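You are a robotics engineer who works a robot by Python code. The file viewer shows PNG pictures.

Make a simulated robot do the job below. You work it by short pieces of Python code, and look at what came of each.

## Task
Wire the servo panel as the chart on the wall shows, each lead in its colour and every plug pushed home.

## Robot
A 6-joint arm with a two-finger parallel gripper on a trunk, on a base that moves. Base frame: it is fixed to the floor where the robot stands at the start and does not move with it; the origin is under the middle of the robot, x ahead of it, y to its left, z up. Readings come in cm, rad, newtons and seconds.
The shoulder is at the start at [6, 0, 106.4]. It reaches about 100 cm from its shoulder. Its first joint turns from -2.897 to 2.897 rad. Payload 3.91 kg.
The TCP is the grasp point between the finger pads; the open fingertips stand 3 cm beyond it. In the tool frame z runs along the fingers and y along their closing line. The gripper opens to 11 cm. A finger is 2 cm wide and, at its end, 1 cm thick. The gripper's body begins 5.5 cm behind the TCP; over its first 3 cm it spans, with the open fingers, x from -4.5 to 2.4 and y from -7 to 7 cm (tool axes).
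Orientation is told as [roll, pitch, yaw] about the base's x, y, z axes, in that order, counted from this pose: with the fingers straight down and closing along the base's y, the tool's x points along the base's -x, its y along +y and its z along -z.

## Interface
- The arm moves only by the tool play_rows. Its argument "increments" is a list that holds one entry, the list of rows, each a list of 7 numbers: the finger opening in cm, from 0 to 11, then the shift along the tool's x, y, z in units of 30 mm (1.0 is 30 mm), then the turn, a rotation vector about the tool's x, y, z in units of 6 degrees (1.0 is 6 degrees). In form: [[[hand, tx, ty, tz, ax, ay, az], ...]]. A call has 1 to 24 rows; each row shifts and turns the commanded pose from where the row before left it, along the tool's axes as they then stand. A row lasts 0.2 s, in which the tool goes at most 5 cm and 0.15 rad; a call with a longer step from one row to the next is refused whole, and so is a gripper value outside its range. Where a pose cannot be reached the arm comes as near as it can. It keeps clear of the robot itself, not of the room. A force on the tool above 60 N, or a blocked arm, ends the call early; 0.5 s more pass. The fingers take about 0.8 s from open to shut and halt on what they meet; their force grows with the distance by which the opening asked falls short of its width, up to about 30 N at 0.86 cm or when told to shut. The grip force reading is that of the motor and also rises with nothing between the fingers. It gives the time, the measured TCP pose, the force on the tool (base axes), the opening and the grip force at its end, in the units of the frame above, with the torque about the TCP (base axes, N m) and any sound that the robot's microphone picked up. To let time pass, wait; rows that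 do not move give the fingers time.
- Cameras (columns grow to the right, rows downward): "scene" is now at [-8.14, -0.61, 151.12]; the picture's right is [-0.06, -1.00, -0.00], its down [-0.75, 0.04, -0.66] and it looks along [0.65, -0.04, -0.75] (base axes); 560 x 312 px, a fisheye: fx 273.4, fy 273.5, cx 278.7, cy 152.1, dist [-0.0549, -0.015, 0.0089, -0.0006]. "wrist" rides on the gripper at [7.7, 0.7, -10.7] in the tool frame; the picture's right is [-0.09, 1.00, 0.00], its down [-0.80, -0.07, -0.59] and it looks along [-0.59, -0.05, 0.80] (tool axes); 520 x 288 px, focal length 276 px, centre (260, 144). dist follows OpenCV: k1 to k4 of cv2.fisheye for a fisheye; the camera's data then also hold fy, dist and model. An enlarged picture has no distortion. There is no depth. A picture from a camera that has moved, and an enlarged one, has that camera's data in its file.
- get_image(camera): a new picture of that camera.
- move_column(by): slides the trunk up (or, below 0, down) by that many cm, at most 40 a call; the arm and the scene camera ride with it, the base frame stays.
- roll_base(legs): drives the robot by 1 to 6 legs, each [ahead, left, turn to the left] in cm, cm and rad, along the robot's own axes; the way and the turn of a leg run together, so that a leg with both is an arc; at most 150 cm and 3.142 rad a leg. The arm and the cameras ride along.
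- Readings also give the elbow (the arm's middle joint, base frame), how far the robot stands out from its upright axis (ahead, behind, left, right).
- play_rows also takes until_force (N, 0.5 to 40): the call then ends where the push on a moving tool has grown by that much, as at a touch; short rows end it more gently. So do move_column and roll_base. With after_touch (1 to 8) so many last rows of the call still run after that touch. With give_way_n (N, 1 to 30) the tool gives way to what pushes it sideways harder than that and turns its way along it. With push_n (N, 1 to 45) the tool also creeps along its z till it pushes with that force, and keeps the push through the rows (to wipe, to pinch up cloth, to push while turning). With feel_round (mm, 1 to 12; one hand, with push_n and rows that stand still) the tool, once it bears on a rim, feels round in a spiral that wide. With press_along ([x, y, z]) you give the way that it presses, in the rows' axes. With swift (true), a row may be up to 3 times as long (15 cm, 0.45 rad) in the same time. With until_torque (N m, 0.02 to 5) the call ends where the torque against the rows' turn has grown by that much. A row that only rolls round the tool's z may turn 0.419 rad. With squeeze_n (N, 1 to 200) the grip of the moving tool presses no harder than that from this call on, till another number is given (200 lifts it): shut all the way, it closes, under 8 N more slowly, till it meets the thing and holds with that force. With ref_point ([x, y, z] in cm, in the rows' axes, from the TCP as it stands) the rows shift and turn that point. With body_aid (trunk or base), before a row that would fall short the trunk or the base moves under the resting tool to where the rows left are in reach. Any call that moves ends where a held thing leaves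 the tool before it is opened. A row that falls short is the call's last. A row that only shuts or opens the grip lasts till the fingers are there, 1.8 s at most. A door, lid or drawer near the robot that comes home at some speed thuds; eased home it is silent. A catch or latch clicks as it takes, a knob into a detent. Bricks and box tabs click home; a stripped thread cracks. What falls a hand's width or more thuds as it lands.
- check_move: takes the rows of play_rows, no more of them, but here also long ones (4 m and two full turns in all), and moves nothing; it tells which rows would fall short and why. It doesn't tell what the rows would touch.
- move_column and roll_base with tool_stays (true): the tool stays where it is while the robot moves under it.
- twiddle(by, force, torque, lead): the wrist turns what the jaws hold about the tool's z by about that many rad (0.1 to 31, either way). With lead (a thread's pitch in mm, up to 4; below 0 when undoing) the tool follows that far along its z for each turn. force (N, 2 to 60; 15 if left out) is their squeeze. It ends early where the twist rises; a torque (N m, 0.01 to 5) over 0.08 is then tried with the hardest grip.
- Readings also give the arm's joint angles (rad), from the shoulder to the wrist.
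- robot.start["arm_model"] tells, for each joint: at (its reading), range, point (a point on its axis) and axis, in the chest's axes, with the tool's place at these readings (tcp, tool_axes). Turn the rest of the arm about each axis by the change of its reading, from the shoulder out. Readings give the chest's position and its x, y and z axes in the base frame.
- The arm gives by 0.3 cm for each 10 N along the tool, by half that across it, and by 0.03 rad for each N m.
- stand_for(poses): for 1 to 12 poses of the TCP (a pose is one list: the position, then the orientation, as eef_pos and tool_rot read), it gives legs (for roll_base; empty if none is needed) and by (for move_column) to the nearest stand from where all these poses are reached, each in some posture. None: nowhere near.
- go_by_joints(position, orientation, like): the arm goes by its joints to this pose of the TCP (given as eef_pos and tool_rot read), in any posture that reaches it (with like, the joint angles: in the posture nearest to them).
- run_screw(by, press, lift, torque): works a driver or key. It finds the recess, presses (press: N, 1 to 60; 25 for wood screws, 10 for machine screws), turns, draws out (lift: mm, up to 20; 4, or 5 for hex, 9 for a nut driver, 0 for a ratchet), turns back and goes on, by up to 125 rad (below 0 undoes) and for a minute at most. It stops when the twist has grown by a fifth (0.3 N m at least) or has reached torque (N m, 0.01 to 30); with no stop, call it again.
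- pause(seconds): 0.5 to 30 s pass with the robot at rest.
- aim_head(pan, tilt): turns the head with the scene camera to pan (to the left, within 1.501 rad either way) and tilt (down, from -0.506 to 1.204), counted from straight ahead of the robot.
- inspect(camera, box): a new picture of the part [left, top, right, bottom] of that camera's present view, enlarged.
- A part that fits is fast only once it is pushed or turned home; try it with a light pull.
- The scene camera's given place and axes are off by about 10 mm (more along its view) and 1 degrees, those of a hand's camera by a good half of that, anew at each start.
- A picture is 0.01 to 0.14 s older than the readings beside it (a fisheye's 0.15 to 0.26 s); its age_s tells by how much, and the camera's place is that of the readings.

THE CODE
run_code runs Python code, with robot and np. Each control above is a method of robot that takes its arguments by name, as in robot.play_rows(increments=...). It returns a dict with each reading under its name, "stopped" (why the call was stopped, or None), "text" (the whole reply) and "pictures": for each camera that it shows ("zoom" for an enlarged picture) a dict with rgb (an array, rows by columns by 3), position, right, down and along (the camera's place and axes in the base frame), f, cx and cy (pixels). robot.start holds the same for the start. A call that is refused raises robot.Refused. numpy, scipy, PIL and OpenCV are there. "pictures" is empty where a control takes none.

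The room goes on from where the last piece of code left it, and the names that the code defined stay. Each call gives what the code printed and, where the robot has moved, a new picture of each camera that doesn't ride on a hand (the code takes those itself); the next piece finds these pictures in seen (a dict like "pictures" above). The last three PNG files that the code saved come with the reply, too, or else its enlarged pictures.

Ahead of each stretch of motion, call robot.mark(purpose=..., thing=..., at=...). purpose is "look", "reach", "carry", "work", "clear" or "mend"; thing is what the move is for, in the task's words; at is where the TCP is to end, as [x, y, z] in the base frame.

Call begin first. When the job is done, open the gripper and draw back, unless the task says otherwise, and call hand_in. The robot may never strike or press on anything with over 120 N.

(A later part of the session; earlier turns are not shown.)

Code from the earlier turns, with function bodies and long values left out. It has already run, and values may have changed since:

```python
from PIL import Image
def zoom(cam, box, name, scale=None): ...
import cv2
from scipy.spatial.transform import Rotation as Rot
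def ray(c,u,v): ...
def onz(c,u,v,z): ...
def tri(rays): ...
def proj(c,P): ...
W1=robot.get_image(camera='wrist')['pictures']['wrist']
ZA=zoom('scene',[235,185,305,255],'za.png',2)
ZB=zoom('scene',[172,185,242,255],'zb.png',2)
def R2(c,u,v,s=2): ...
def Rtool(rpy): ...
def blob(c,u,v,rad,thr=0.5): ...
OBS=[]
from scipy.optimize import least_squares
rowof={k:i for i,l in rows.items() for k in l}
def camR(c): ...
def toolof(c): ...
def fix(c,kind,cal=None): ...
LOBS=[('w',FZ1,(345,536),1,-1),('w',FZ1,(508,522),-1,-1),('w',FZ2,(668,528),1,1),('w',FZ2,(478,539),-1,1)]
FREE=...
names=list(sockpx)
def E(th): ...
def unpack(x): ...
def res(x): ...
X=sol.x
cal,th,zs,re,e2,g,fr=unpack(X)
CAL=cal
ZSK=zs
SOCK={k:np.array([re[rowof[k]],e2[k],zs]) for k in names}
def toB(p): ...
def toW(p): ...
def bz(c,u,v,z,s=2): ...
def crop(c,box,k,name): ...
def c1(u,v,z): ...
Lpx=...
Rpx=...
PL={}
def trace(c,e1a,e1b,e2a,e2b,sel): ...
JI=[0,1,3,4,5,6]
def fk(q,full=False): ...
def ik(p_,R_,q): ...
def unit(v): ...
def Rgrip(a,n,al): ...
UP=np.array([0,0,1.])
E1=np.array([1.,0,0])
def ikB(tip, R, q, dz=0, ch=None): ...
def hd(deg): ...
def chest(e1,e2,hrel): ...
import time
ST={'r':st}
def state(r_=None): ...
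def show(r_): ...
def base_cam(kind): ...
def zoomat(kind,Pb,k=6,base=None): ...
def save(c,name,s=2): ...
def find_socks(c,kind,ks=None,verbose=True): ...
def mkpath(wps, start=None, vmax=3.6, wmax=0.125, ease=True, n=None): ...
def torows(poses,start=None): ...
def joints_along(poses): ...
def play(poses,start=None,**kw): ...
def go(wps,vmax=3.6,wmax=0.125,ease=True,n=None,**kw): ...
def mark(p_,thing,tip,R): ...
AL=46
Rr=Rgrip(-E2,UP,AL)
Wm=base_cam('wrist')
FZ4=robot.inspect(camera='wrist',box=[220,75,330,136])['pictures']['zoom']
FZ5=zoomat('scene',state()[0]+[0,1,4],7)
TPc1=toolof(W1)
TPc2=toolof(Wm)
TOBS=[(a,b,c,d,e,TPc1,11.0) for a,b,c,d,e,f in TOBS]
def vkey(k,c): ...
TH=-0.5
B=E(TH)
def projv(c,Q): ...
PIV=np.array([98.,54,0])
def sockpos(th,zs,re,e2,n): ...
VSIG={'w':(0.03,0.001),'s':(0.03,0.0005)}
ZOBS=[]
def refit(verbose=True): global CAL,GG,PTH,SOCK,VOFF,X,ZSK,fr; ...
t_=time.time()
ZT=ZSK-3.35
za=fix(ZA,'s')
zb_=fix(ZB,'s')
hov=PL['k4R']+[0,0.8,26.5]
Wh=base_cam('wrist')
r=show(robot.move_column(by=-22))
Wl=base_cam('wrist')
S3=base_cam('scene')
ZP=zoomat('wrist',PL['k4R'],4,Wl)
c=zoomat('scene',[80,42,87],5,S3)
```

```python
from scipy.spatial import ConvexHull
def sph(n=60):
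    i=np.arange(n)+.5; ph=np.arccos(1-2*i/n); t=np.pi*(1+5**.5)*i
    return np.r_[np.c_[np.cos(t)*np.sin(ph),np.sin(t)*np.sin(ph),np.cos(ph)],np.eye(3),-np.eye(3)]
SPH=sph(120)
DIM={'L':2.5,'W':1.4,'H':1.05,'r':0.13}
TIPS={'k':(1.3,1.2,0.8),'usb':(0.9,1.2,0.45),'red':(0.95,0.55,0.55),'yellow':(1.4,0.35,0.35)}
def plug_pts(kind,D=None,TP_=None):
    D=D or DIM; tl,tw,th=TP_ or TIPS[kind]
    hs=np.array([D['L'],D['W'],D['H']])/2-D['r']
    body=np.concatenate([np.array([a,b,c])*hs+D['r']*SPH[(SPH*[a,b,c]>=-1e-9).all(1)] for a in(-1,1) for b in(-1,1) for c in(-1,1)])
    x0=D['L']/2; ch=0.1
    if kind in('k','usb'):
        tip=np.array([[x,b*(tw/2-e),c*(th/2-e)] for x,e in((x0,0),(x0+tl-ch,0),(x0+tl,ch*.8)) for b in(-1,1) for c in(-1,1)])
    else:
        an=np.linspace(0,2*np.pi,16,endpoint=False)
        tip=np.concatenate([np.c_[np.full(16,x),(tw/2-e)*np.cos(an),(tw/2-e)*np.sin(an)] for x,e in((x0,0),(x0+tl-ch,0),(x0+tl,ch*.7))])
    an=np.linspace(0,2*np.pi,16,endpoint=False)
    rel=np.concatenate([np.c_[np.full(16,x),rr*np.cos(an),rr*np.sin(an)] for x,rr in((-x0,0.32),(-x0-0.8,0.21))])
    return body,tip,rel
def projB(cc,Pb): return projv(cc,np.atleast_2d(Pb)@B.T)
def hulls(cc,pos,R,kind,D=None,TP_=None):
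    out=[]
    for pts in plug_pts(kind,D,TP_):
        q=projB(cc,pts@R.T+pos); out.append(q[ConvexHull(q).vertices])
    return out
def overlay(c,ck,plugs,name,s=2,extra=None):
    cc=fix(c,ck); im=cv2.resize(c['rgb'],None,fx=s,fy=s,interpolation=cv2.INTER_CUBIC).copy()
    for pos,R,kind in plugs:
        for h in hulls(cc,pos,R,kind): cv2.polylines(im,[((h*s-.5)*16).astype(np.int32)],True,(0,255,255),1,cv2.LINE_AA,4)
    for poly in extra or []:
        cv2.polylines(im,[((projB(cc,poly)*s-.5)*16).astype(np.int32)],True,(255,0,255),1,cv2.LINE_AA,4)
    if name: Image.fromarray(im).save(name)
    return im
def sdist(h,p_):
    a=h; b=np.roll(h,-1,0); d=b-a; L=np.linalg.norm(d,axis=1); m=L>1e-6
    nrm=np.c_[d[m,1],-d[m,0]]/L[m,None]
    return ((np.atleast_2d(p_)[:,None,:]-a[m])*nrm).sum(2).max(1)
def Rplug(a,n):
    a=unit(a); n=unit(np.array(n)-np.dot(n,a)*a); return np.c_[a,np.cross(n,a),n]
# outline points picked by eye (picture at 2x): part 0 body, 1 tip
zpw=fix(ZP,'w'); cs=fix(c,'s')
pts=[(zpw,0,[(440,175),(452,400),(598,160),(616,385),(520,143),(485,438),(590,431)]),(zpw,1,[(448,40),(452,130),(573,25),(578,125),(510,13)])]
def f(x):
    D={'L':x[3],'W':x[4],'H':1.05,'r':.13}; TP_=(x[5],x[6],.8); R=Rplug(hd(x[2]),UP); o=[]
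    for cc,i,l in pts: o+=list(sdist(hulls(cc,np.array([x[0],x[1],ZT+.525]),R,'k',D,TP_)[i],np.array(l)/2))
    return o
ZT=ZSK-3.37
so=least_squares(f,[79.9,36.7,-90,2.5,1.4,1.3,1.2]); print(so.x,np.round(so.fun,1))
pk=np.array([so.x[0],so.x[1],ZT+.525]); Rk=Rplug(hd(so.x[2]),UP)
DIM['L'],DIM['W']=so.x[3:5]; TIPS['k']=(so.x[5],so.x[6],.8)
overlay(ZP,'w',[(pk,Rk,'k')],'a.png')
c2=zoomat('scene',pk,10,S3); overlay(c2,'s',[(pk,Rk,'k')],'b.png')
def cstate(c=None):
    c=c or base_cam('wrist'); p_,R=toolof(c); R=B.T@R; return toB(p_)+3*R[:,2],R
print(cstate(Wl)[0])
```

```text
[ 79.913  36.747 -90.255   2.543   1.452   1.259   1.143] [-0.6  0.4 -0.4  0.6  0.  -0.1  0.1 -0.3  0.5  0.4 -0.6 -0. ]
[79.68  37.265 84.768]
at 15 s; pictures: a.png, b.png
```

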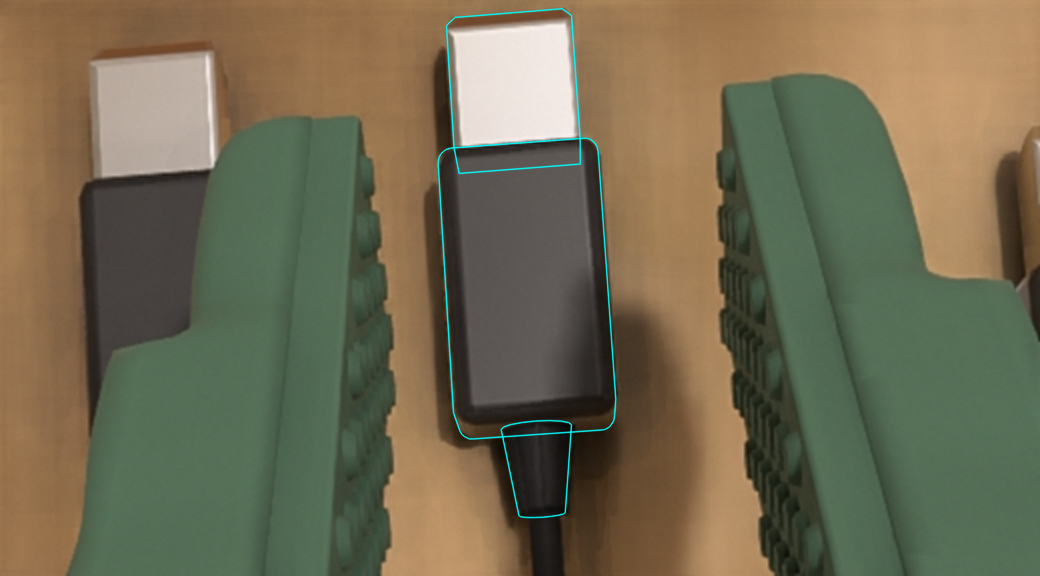

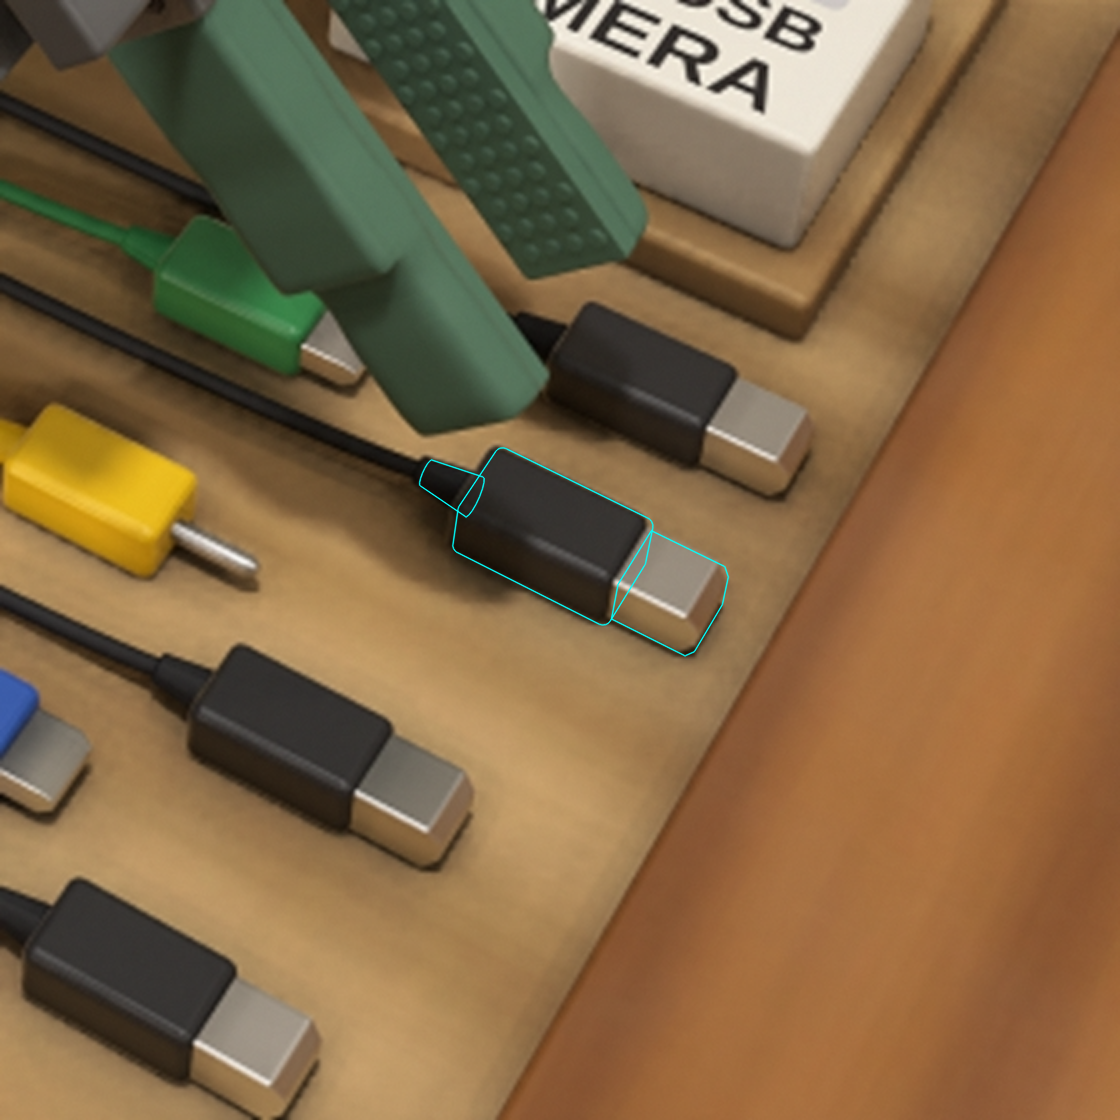

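```python
_state_eef=state
def state(r_=None):
    return _state_eef(r_) if r_ is not None else cstate()
def grasp_pose(pos,Rp,al=None,s_=0.33,clear=0.07,zsurf=None):
    al=al or AL; a=Rp[:,0]; n=Rp[:,2]
    return pos+s_*a+n*(-DIM['H']/2+clear+np.cos(np.radians(al))),Rgrip(a,n,al)
def grip(w=0.0,n=1,**kw):
    r_=robot.play_rows(increments=[[[w,0,0,0,0,0,0]]*n],**kw); ST['hand']=w; return show(r_)
tg,Rg=grasp_pose(pk,Rk)
mark('reach','black lead',tg,Rg)
r=go([(tg+[0,0.1,1.6],Rg,2.4),(tg,Rg,2.4)],vmax=1.0,until_force=3)
ZP=zoomat('wrist',pk,4); overlay(ZP,'w',[(pk,Rk,'k')],'a.png')
c2=zoomat('scene',pk,10); overlay(c2,'s',[(pk,Rk,'k')],'b.png')
```

```text
rows 6 ik ok True limit hit False min [ 1.23  0.59  1.6  -0.77  1.26 -0.91] max [ 1.25  0.65  1.64 -0.74  1.34 -0.85] max step [0.01 0.01 0.01 0.01 0.02 0.02]
t=17.2 tip [79.98 36.69 80.87] z [-0.004 -0.693 -0.721] y [-1.     0.006 -0.001] F [ 0.5  0.3 -0.5] w 2.37 gf 0.0 q [ 1.25  0.65  1.63 -0.76  1.26 -0.85] stop: None
    ["joints allow a turn about the tool's z of: [3.84, -2.094]"]
    err [0.08 0.16 0.04] [-0.001  0.002 -0.003]
at 17 s; pictures: scene, a.png, b.png
```

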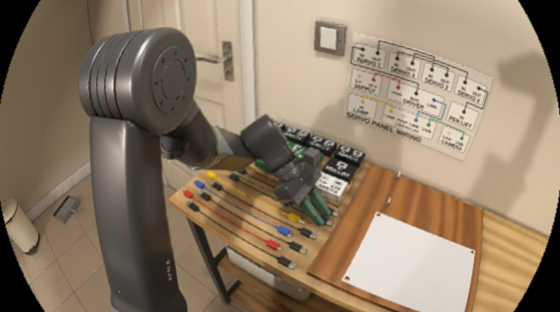

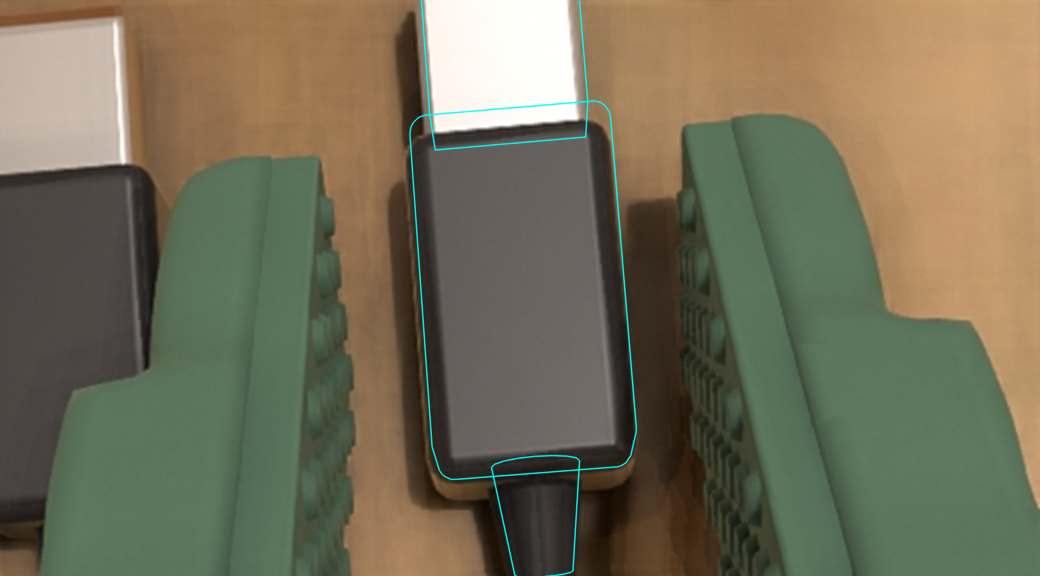

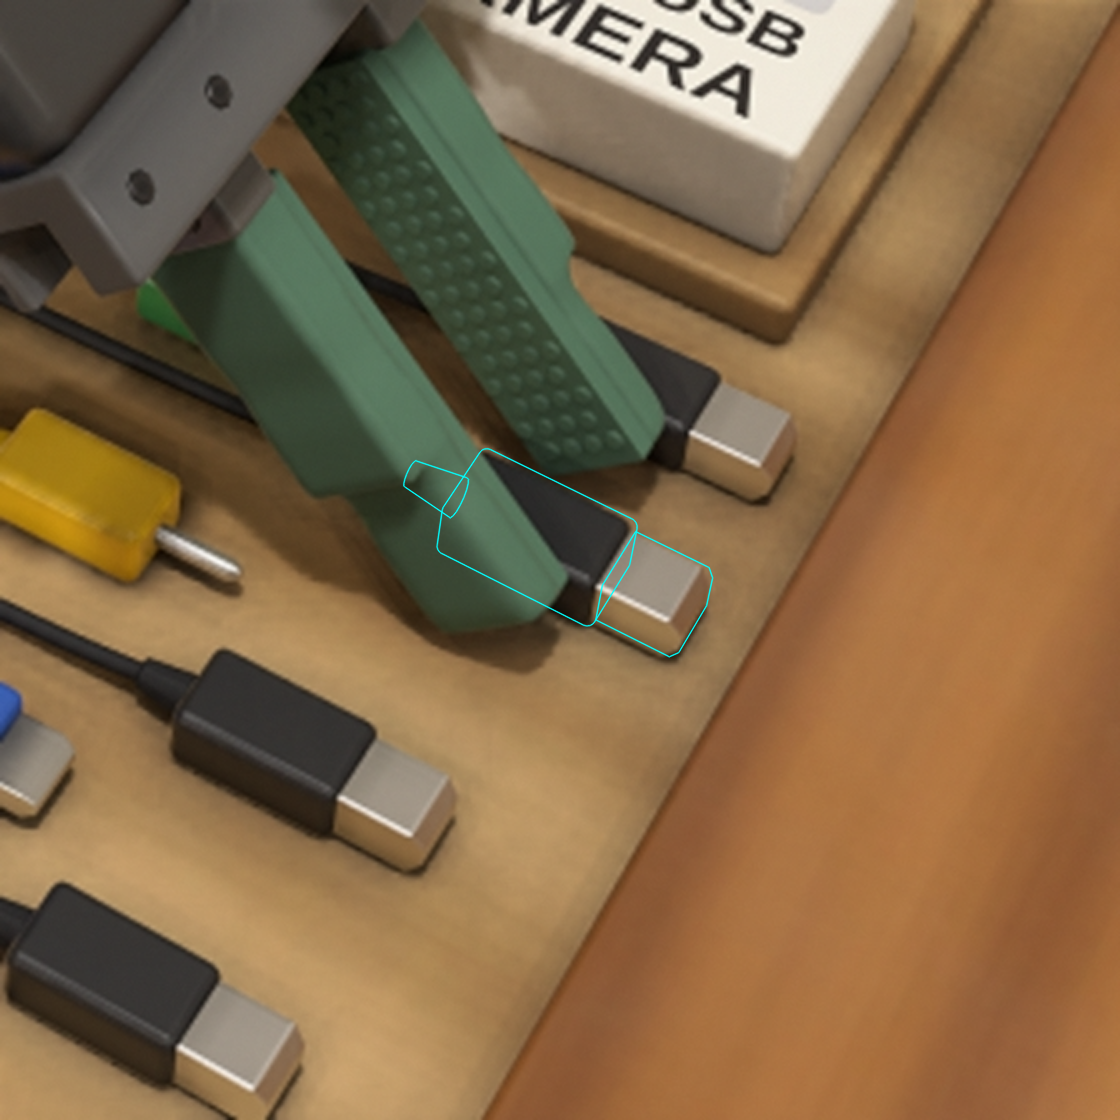

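```python
r=grip(0.0)
Wg=base_cam('wrist')
ZG=robot.inspect(camera='wrist',box=[215,55,335,121])['pictures']['zoom']; overlay(ZG,'w',[(pk,Rk,'k')],'a.png')
print(cstate(Wg)[0],_state_eef(r)[0])
c2=zoomat('scene',pk,10); overlay(c2,'s',[(pk,Rk,'k')],'b.png')
```

```text
t=18.0 tip [80.07 36.56 80.76] z [-0.005 -0.693 -0.721] y [-1.     0.006  0.001] F [ 1.  -0.   0.4] w 1.4 gf 29.8 q [ 1.25  0.65  1.63 -0.76  1.26 -0.85] stop: None
    ['mean force: [-0.01, -0.04, 0.05]', "joints allow a turn about the tool's z of: [3.84, -2.094]"]
[79.94  36.442 80.721] [80.075 36.558 80.758]
at 18 s; pictures: scene, a.png, b.png
```

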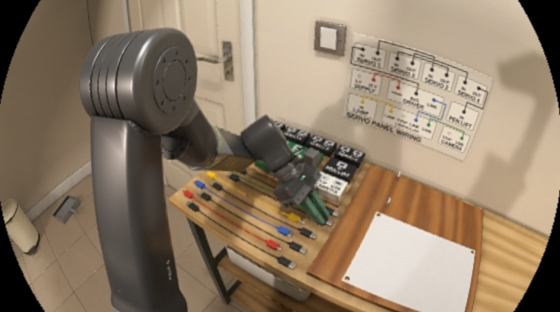

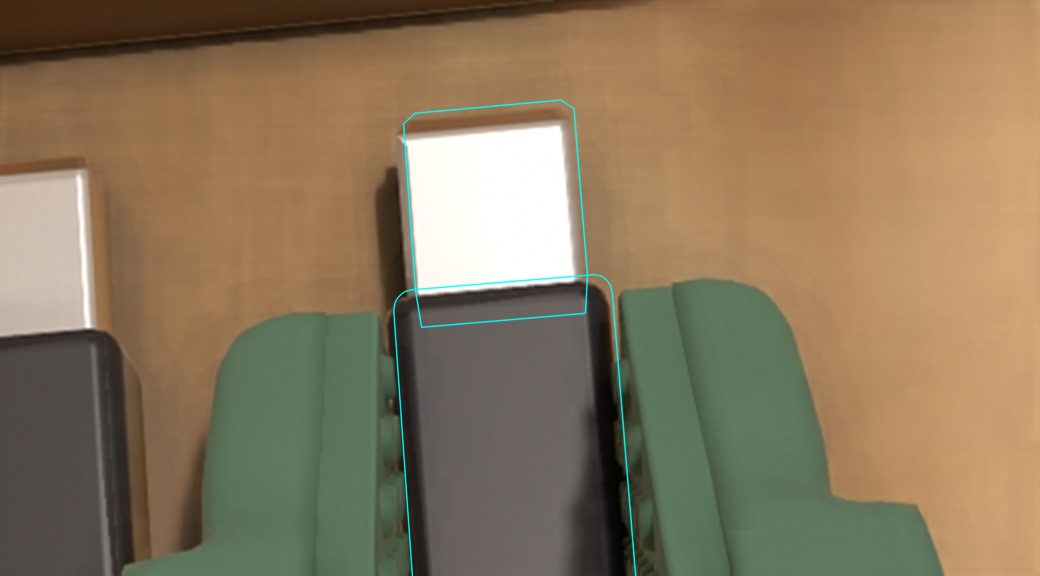

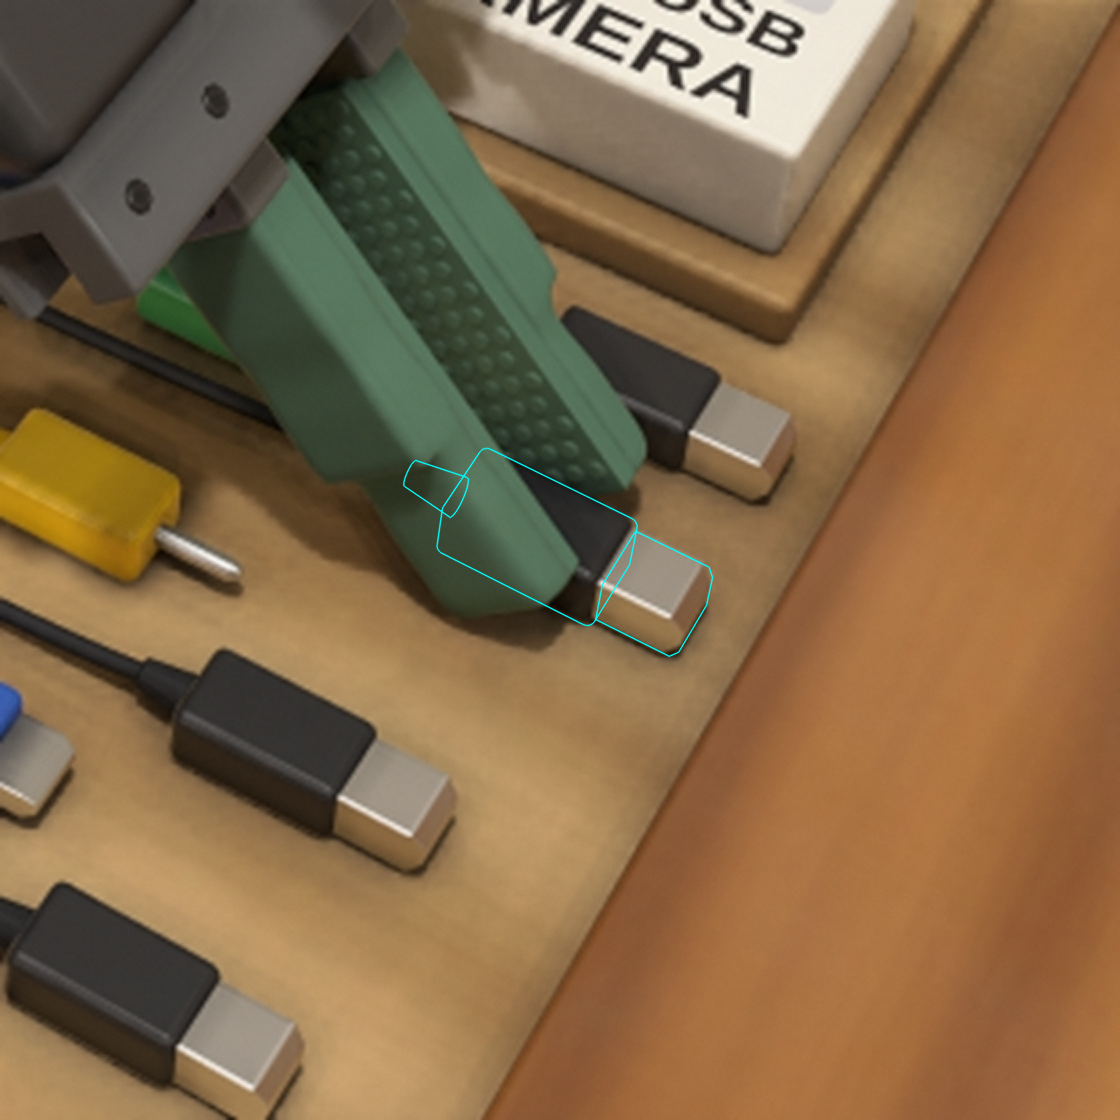

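```python
def Rhold(head,beta,roll=0):
    # plug heading (deg), pitch down beta, roll about its axis; returns plug frame
    a=np.cos(np.radians(beta))*hd(head)-np.sin(np.radians(beta))*UP
    n=np.sin(np.radians(beta))*hd(head)+np.cos(np.radians(beta))*UP
    n=Rot.from_rotvec(a*np.radians(roll)).apply(n)
    return Rplug(a,n)
def curq(): return np.array(ST['r']['joint angles'])[JI]
def curch(): return np.array(ST['r']['chest position']),np.array(ST['r']['chest axes']).T
for pos in ([95.5,52,110],[96,50,103],[97,46,97]):
  for head in (-90,-75,-60):
    for beta in (-30,-15,0,20):
        Rp=Rhold(head,beta); R=Rgrip(Rp[:,0],Rp[:,2],AL); q,ok=ikB(pos,R,curq(),0,curch()); print(pos,head,beta,ok,q.round(2))
```

```text
[95.5, 52, 110] -90 -30 True [ 1.07  1.11  0.27 -1.36  2.09 -1.63]
[95.5, 52, 110] -90 -15 False [ 1.09  1.2  -0.09 -1.21  2.19 -1.78]
[95.5, 52, 110] -90 0 False [ 1.11  1.07  0.03 -0.87  2.22 -1.6 ]
[95.5, 52, 110] -90 20 False [ 1.18  0.98  0.03 -0.48  2.23 -1.45]
[95.5, 52, 110] -75 -30 True [ 1.03  0.87  0.72 -1.28  1.83 -1.47]
[95.5, 52, 110] -75 -15 True [ 1.05  0.87  0.55 -1.05  1.87 -1.57]
[95.5, 52, 110] -75 0 True [ 1.09  0.89  0.35 -0.82  1.95 -1.65]
[95.5, 52, 110] -75 20 True [ 1.17  0.98 -0.   -0.51  2.16 -1.73]
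[95.5, 52, 110] -60 -30 True [ 1.02  0.71  1.01 -1.29  1.55 -1.42]
[95.5, 52, 110] -60 -15 True [ 1.04  0.7   0.84 -1.03  1.59 -1.59]
[95.5, 52, 110] -60 0 True [ 1.08  0.73  0.64 -0.78  1.69 -1.74]
[95.5, 52, 110] -60 20 True [ 1.17  0.81  0.31 -0.45  1.93 -1.87]
[96, 50, 103] -90 -30 True [ 1.09  1.05  0.57 -1.24  2.01 -1.37]
[96, 50, 103] -90 -15 True [ 1.1   1.02  0.46 -1.01  2.01 -1.4 ]
[96, 50, 103] -90 0 True [ 1.14  0.98  0.37 -0.78  2.02 -1.41]
[96, 50, 103] -90 20 True [ 1.21  0.93  0.3  -0.44  2.03 -1.39]
[96, 50, 103] -75 -30 True [ 1.06  0.88  0.91 -1.24  1.74 -1.29]
[96, 50, 103] -75 -15 True [ 1.08  0.84  0.79 -1.01  1.73 -1.39]
[96, 50, 103] -75 0 True [ 1.12  0.83  0.66 -0.77  1.76 -1.49]
[96, 50, 103] -75 20 True [ 1.2   0.83  0.49 -0.44  1.85 -1.58]
[96, 50, 103] -60 -30 True [ 1.06  0.73  1.17 -1.31  1.47 -1.25]
[96, 50, 103] -60 -15 True [ 1.07  0.7   1.04 -1.04  1.46 -1.44]
[96, 50, 103] -60 0 True [ 1.11  0.7   0.88 -0.77  1.52 -1.61]
[96, 50, 103] -60 20 True [ 1.2   0.74  0.63 -0.42  1.69 -1.79]
[97, 46, 97] -90 -30 True [ 1.14  1.05  0.74 -1.19  1.9  -1.22]
[97, 46, 97] -90 -15 True [ 1.16  1.    0.67 -0.97  1.87 -1.27]
[97, 46, 97] -90 0 True [ 1.19  0.94  0.61 -0.74  1.84 -1.31]
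[97, 46, 97] -90 20 True [ 1.27  0.89  0.54 -0.41  1.82 -1.36]
[97, 46, 97] -75 -30 True [ 1.12  0.9   1.04 -1.25  1.63 -1.17]
[97, 46, 97] -75 -15 True [ 1.14  0.85  0.95 -1.01  1.59 -1.29]
[97, 46, 97] -75 0 True [ 1.18  0.82  0.85 -0.76  1.59 -1.42]
[97, 46, 97] -75 20 True [ 1.26  0.8   0.69 -0.42  1.66 -1.57]
[97, 46, 97] -60 -30 True [ 1.13  0.76  1.29 -1.36  1.37 -1.12]
[97, 46, 97] -60 -15 True [ 1.14  0.72  1.18 -1.08  1.32 -1.33]
[97, 46, 97] -60 0 True [ 1.18  0.71  1.04 -0.78  1.35 -1.55]
[97, 46, 97] -60 20 True [ 1.27  0.73  0.81 -0.41  1.5  -1.79]
at 18 s; pictures: none, as the robot has not moved
```

```python
def Rh(head,beta,roll=0,al=None):
    Rp=Rhold(head,beta,roll); return Rgrip(Rp[:,0],Rp[:,2],al or AL)
t0,R0=state()
mark('carry','black lead',SOCK['s4in']+[0,0,1],Rgrip(-UP,-E1,AL))
r=go([(t0+[0,0.5,4],R0,0),([80.2,46,98],Rh(-85,-10),0),([81,51,110.5],Rh(-72,-15),0)],vmax=3.0)
S=base_cam('scene')
c=zoomat('scene',[81,53,98],2.5,S); save(c,'a.png')
ZG2=robot.inspect(camera='wrist',box=[215,55,335,121])['pictures']['zoom']; save(ZG2,'b.png')
```

```text
rows 13 ik ok True limit hit False min [ 0.91  0.47  1.18 -0.99  1.26 -1.32] max [ 1.25  0.65  1.63 -0.73  1.81 -0.85] max step [0.05 0.03 0.05 0.04 0.07 0.07]
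t=21.0 tip [ 80.99  51.06 110.72] z [ 0.265 -0.81  -0.523] y [-0.951 -0.309 -0.002] F [-0.4 -0.3  0.2] w 1.4 gf 30.0 q [ 0.91  0.47  1.17 -0.98  1.82 -1.32] stop: None
    ["joints allow a turn about the tool's z of: [4.189, -1.571]"]
    err [-0.12 -0.13  0.2 ] [ 0.005  0.002 -0.001]
at 24 s; pictures: scene, a.png, b.png
```

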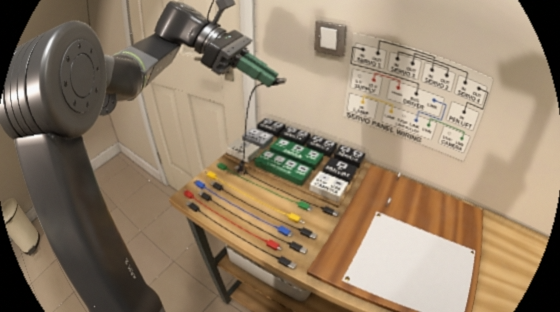

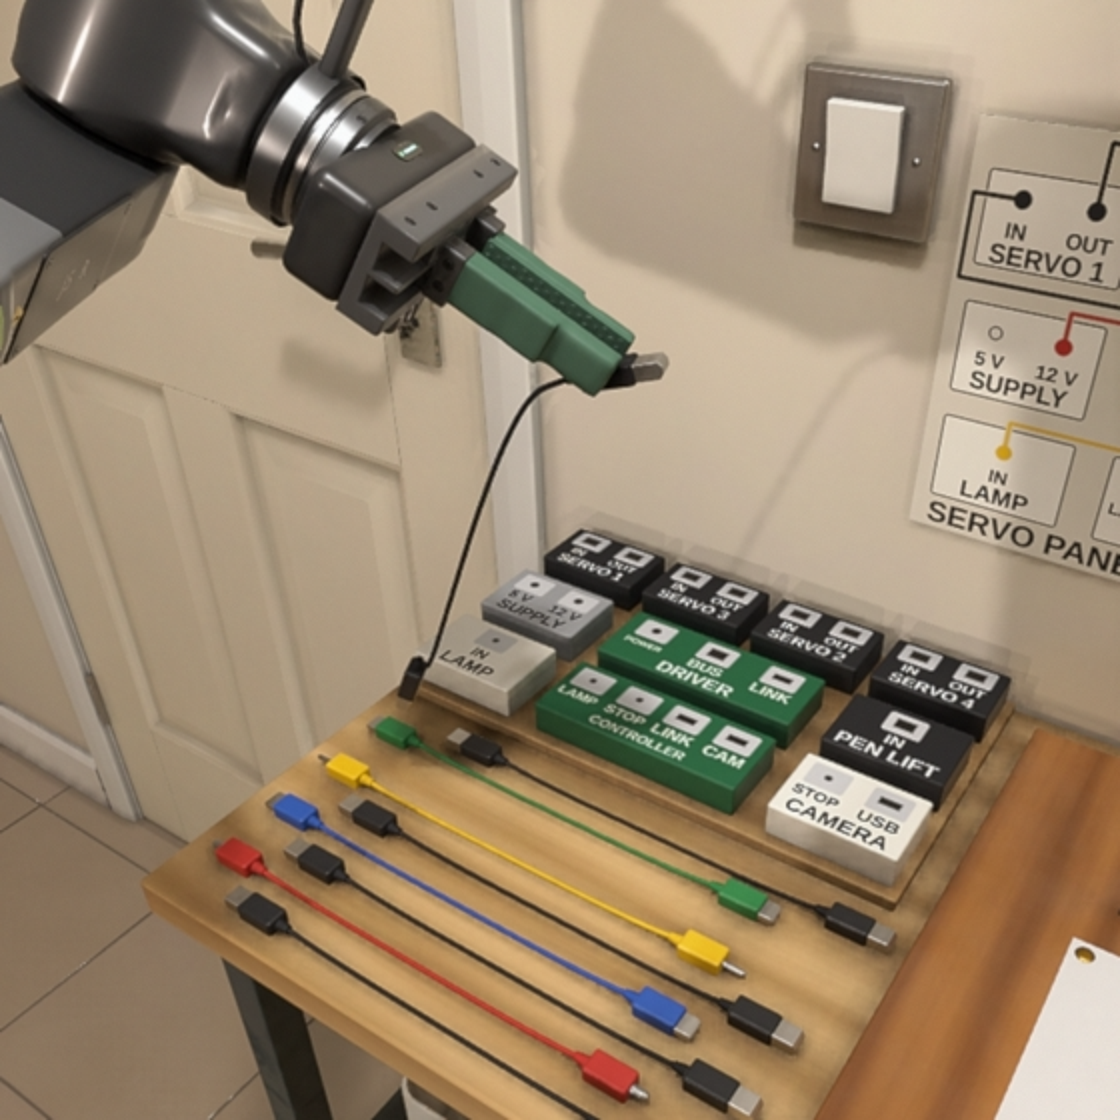

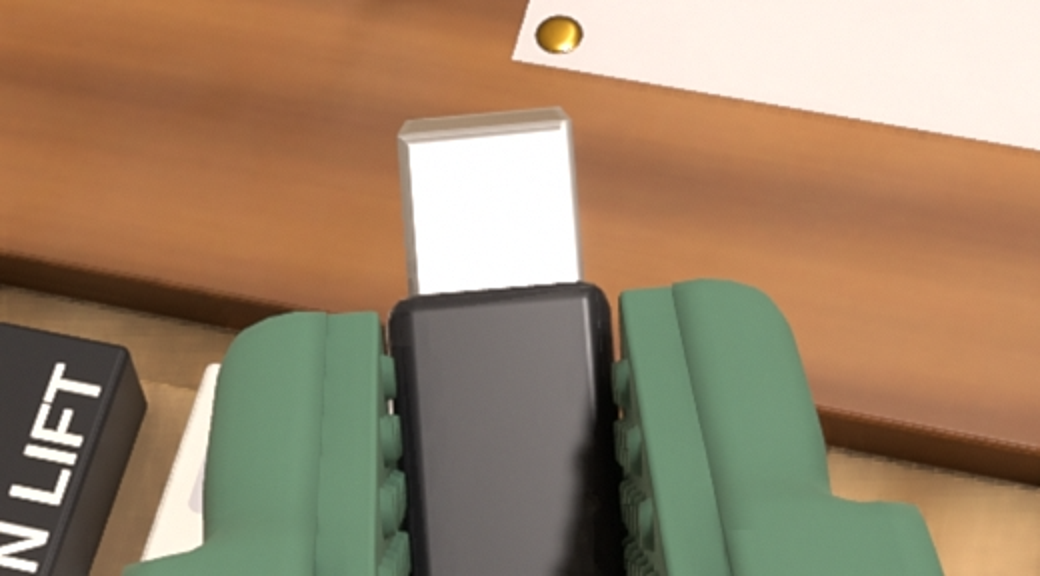

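```python
S=base_cam('scene')
o,d=ray(fix(c,'s'),415/2,675/2); Lp=toB(o+d*(79.5-toB(o)[0])/toB(d)[0]); print(Lp)
c3=zoomat('scene',Lp,9,S); save(c3,'a.png')
c4=zoomat('scene',state()[0],6,S); save(c4,'b.png')
S_=base_cam('scene'); save(S_,'c.png',2)
```

```text
[79.5   64.575 88.61 ]
at 26 s; pictures: a.png, b.png, c.png
```

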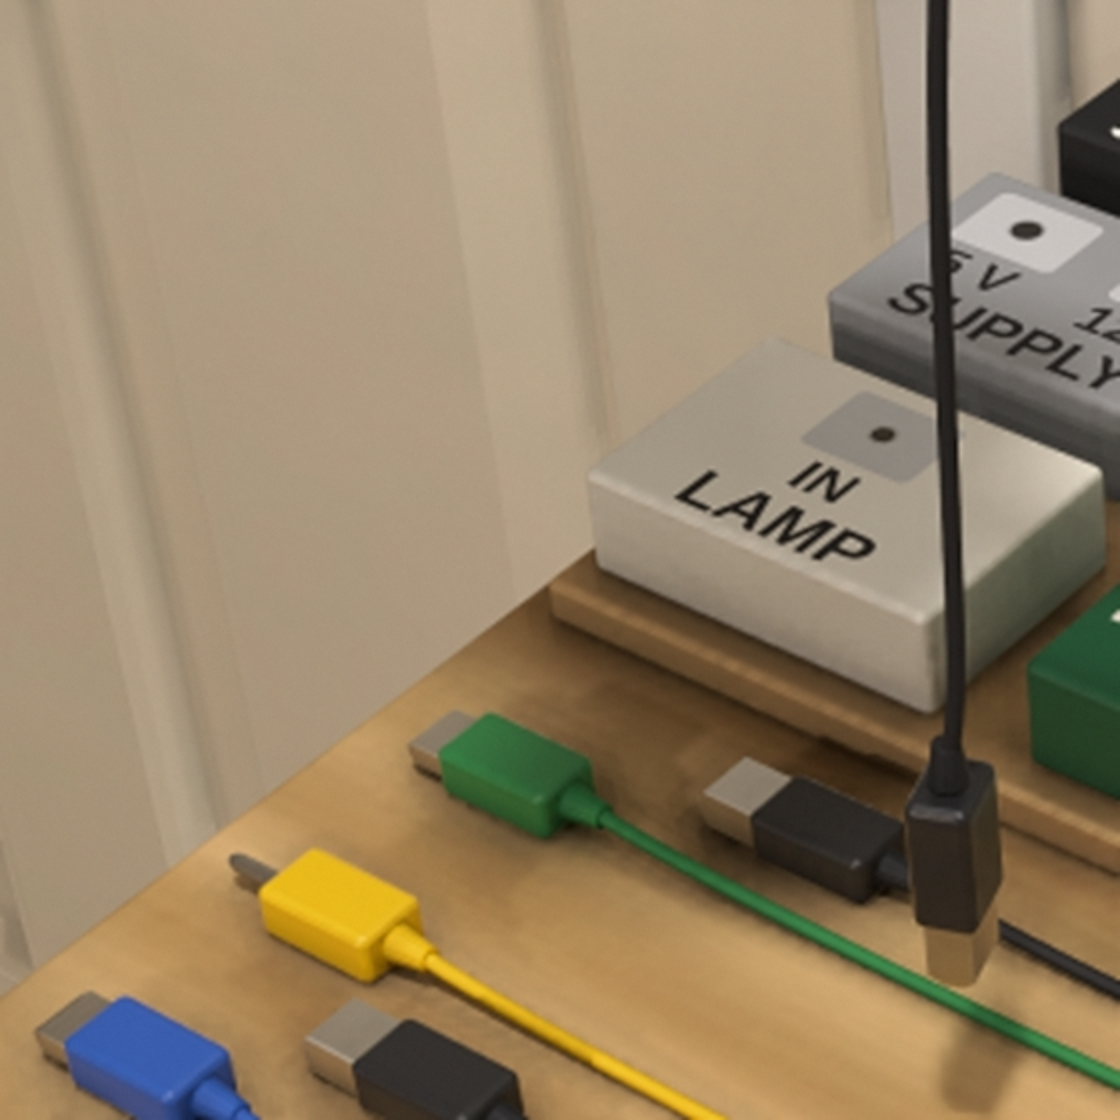

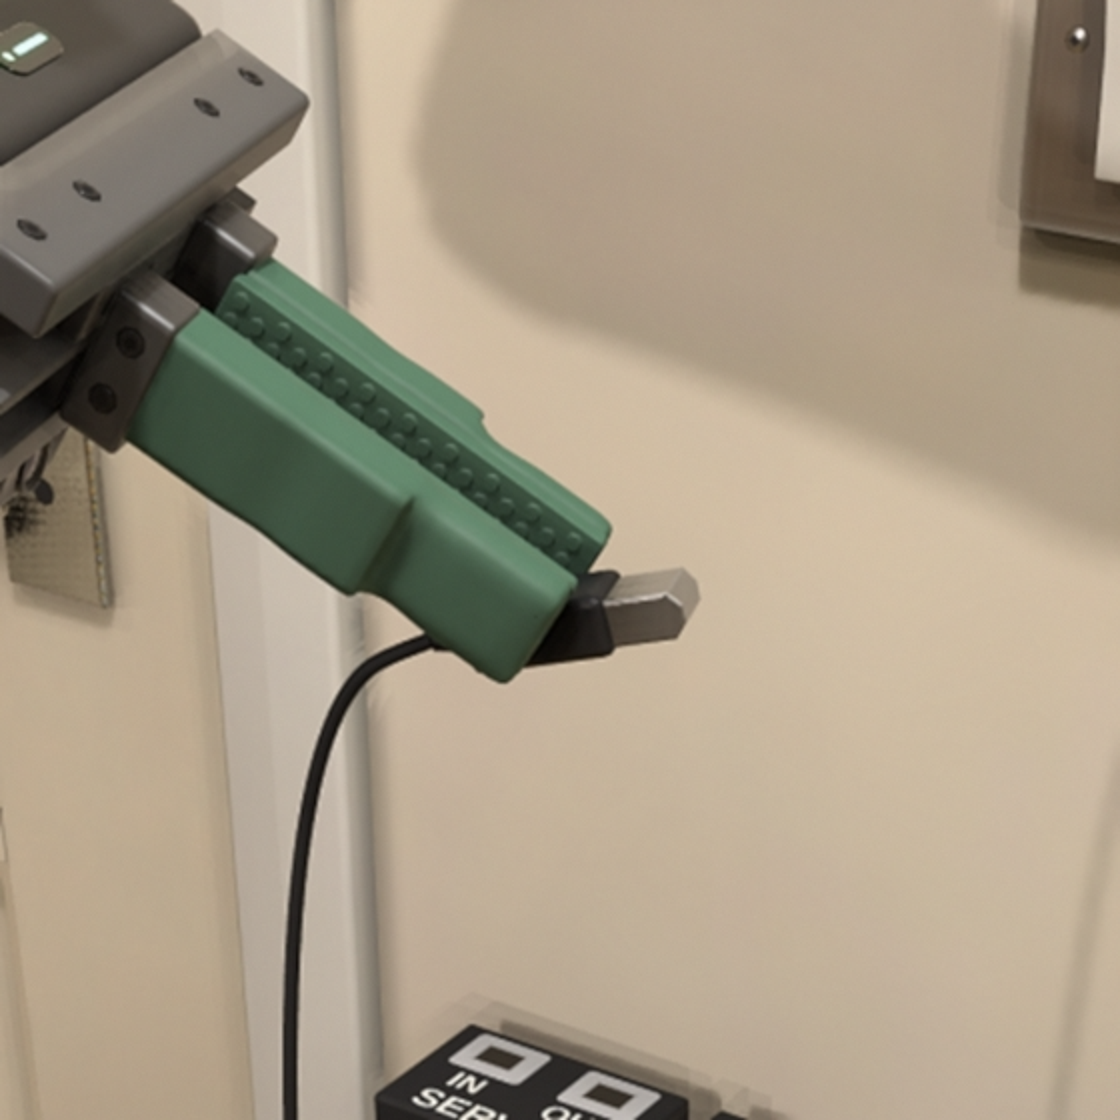

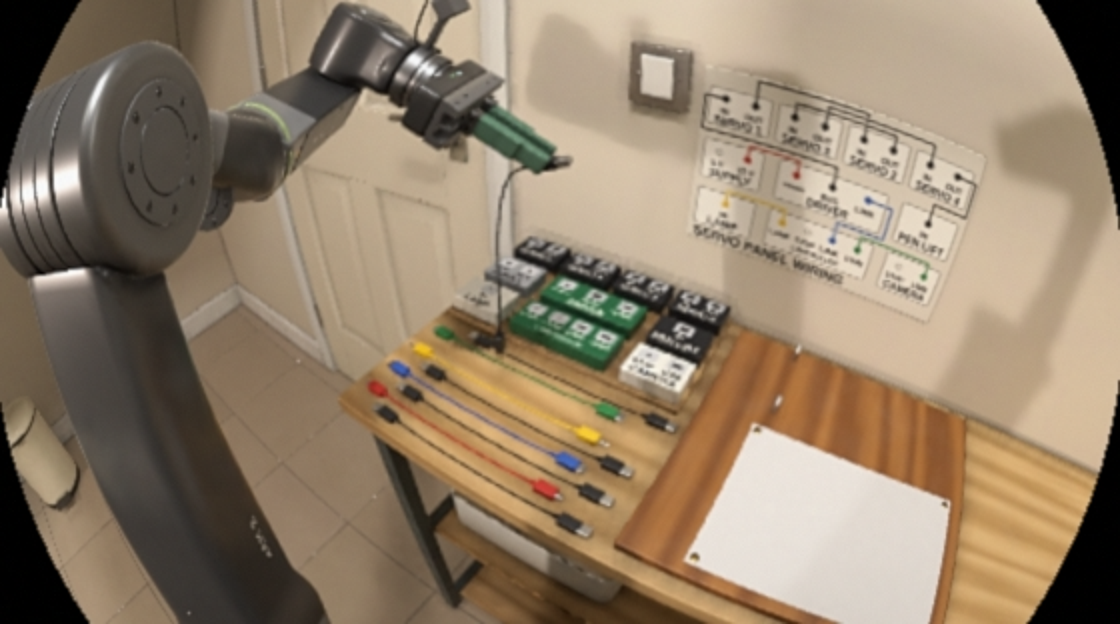

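```python
def wristcam_tool(c):
    # calibrated wrist camera expressed in the tool frame (as a camera in 'bench' coordinates after B)
    cc=fix(c,'w'); p_,R=toolof(c); d=dict(cc)
    d['position']=B@(R.T@(cc['position']-p_))
    for k in('right','down','along'): d[k]=B@(R.T@cc[k])
    return d
def inhand(x):
    # x: plug centre (tool x,y,z), alpha(deg), yaw(deg), roll(deg)
    al=np.radians(x[3]); a=np.array([np.sin(al),0,np.cos(al)]); n=np.array([np.cos(al),0,-np.sin(al)])
    R=Rplug(a,n)@Rot.from_euler('zx',np.radians(x[4:6])).as_matrix()
    return np.array(x[:3]),R
def nominal_inhand(al,s_=0.33,clear=0.07):
    p_,R=inhand([0,0,0,al,0,0]); c_=np.array([0,0,3])-s_*R[:,0]-R[:,2]*(-DIM['H']/2+clear+np.cos(np.radians(al)))
    return np.r_[c_,al,0,0]
def toolmarks(wd):
    dy,hw,zt,sx,sz,sa,sb=GG; h=wd/2+dy
    return {'f+-':[hw,-h,zt],'f--':[-hw,-h,zt],'f++':[hw,h,zt],'f-+':[-hw,h,zt],'sc0':[sx,-sa,sz],'sc1':[sx,-sb,sz],'sc2':[sx,sb,sz],'sc3':[sx,sa,sz]}
tt,Rt_=state(); tcp=tt-3*Rt_[:,2]
cw=wristcam_tool(ZG2); cs=fix(c4,'s')
wpts=[(0,[(391,330),(410,560),(611,320),(500,287)]),(1,[(399,150),(410,285),(572,135),(582,270),(480,113)])]
spts=[(0,[(545,663),(595,657),(600,571)]),(1,[(640,573),(675,568),(698,592),(640,644),(672,639),(690,620)])]
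marks={'sc3':(31,229),'sc2':(87,190),'sc1':(206,106),'sc0':(250,76),'f++':(578,581)}
xn=nominal_inhand(AL); print('nominal',xn)
def f(x):
    p_,R=inhand(x); o=[]; TP_=(x[9],x[10],x[11]); D=dict(DIM); D['W']=x[12]; D['H']=x[13]
    for i,l in wpts: o+=list(sdist(hulls(cw,p_,R,'k',D,TP_)[i],np.array(l)/2)/0.7)
    t=tcp+x[6:9]
    for i,l in spts: o+=list(sdist(hulls(cs,t+Rt_@p_,Rt_@R,'k',D,TP_)[i],np.array(l)/2)/0.7)
    tm=toolmarks(1.42)
    for k,uv in marks.items(): o+=list((projB(cs,t+Rt_@tm[k])[0]-np.array(uv)/2)/1.0)
    o+=list(x[6:9]/0.2)+[(x[3]-AL)/1.0,x[4]/1,x[5]/1,(x[9]-1.27)/.05,(x[10]-1.15)/.03,(x[11]-.8)/.05,(x[12]-1.45)/.03,(x[13]-1.05)/.05]
    return o
so=least_squares(f,np.r_[xn,0,0,0,1.27,1.15,.8,1.45,1.05]); print(so.x,'\n',np.round(so.fun,1))
IH=so.x[:6].copy(); p_,R=inhand(IH)
def tip_in_tool(IH,kind):
    p_,R=inhand(IH); return p_+R[:,0]*(DIM['L']/2+TIPS[kind][0])
print('offset from nominal in plug axes',R.T@(IH[:3]-xn[:3]))
overlay(c4,'s',[(tcp+so.x[6:9]+Rt_@p_,Rt_@R,'k')],'b.png')
# cable shape in the hanging plane
pl_o=tcp+so.x[6:9]+Rt_@p_; nn=Rt_[:,1]
for uv in [(430,643),(380,662),(350,692),(325,750),(305,830),(293,930),(290,1110)]:
    o,d=R2(cs,*uv); o=toB(o); d=toB(d); q=o+d*((pl_o-o)@nn)/(d@nn); print(round((q-pl_o)@hd(108),2),round((q-pl_o)[2],2))
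c3=zoomat('scene',[79.5,56,87],7); save(c3,'a.png')
```

```text
nominal [-0.404  0.     2.943 46.     0.     0.   ]
[-0.387  0.012  2.927 45.604  0.617  0.05  -0.14   0.008  0.047  1.257  1.154  0.786  1.452  1.032] 
 [ 0.2 -0.5  0.4  0.1  0.2  0.   0.6 -1.  -0.1 -0.5  0.1  0.  -0.1 -0.2  1.2  0.8  0.3 -1.4 -0.3 -0.1 -0.4  0.2  0.6  0.3  0.7  0.1 -0.3 -0.7 -0.7  0.   0.2
 -0.4  0.6  0.1 -0.3  0.1 -0.3  0.1 -0.4]
offset from nominal in plug axes [ 0.    -0.012  0.023]
2.11 -0.65
3.04 -1.11
3.62 -1.74
4.15 -2.91
4.62 -4.55
4.99 -6.66
5.29 -10.66
at 26 s; pictures: b.png, a.png
```

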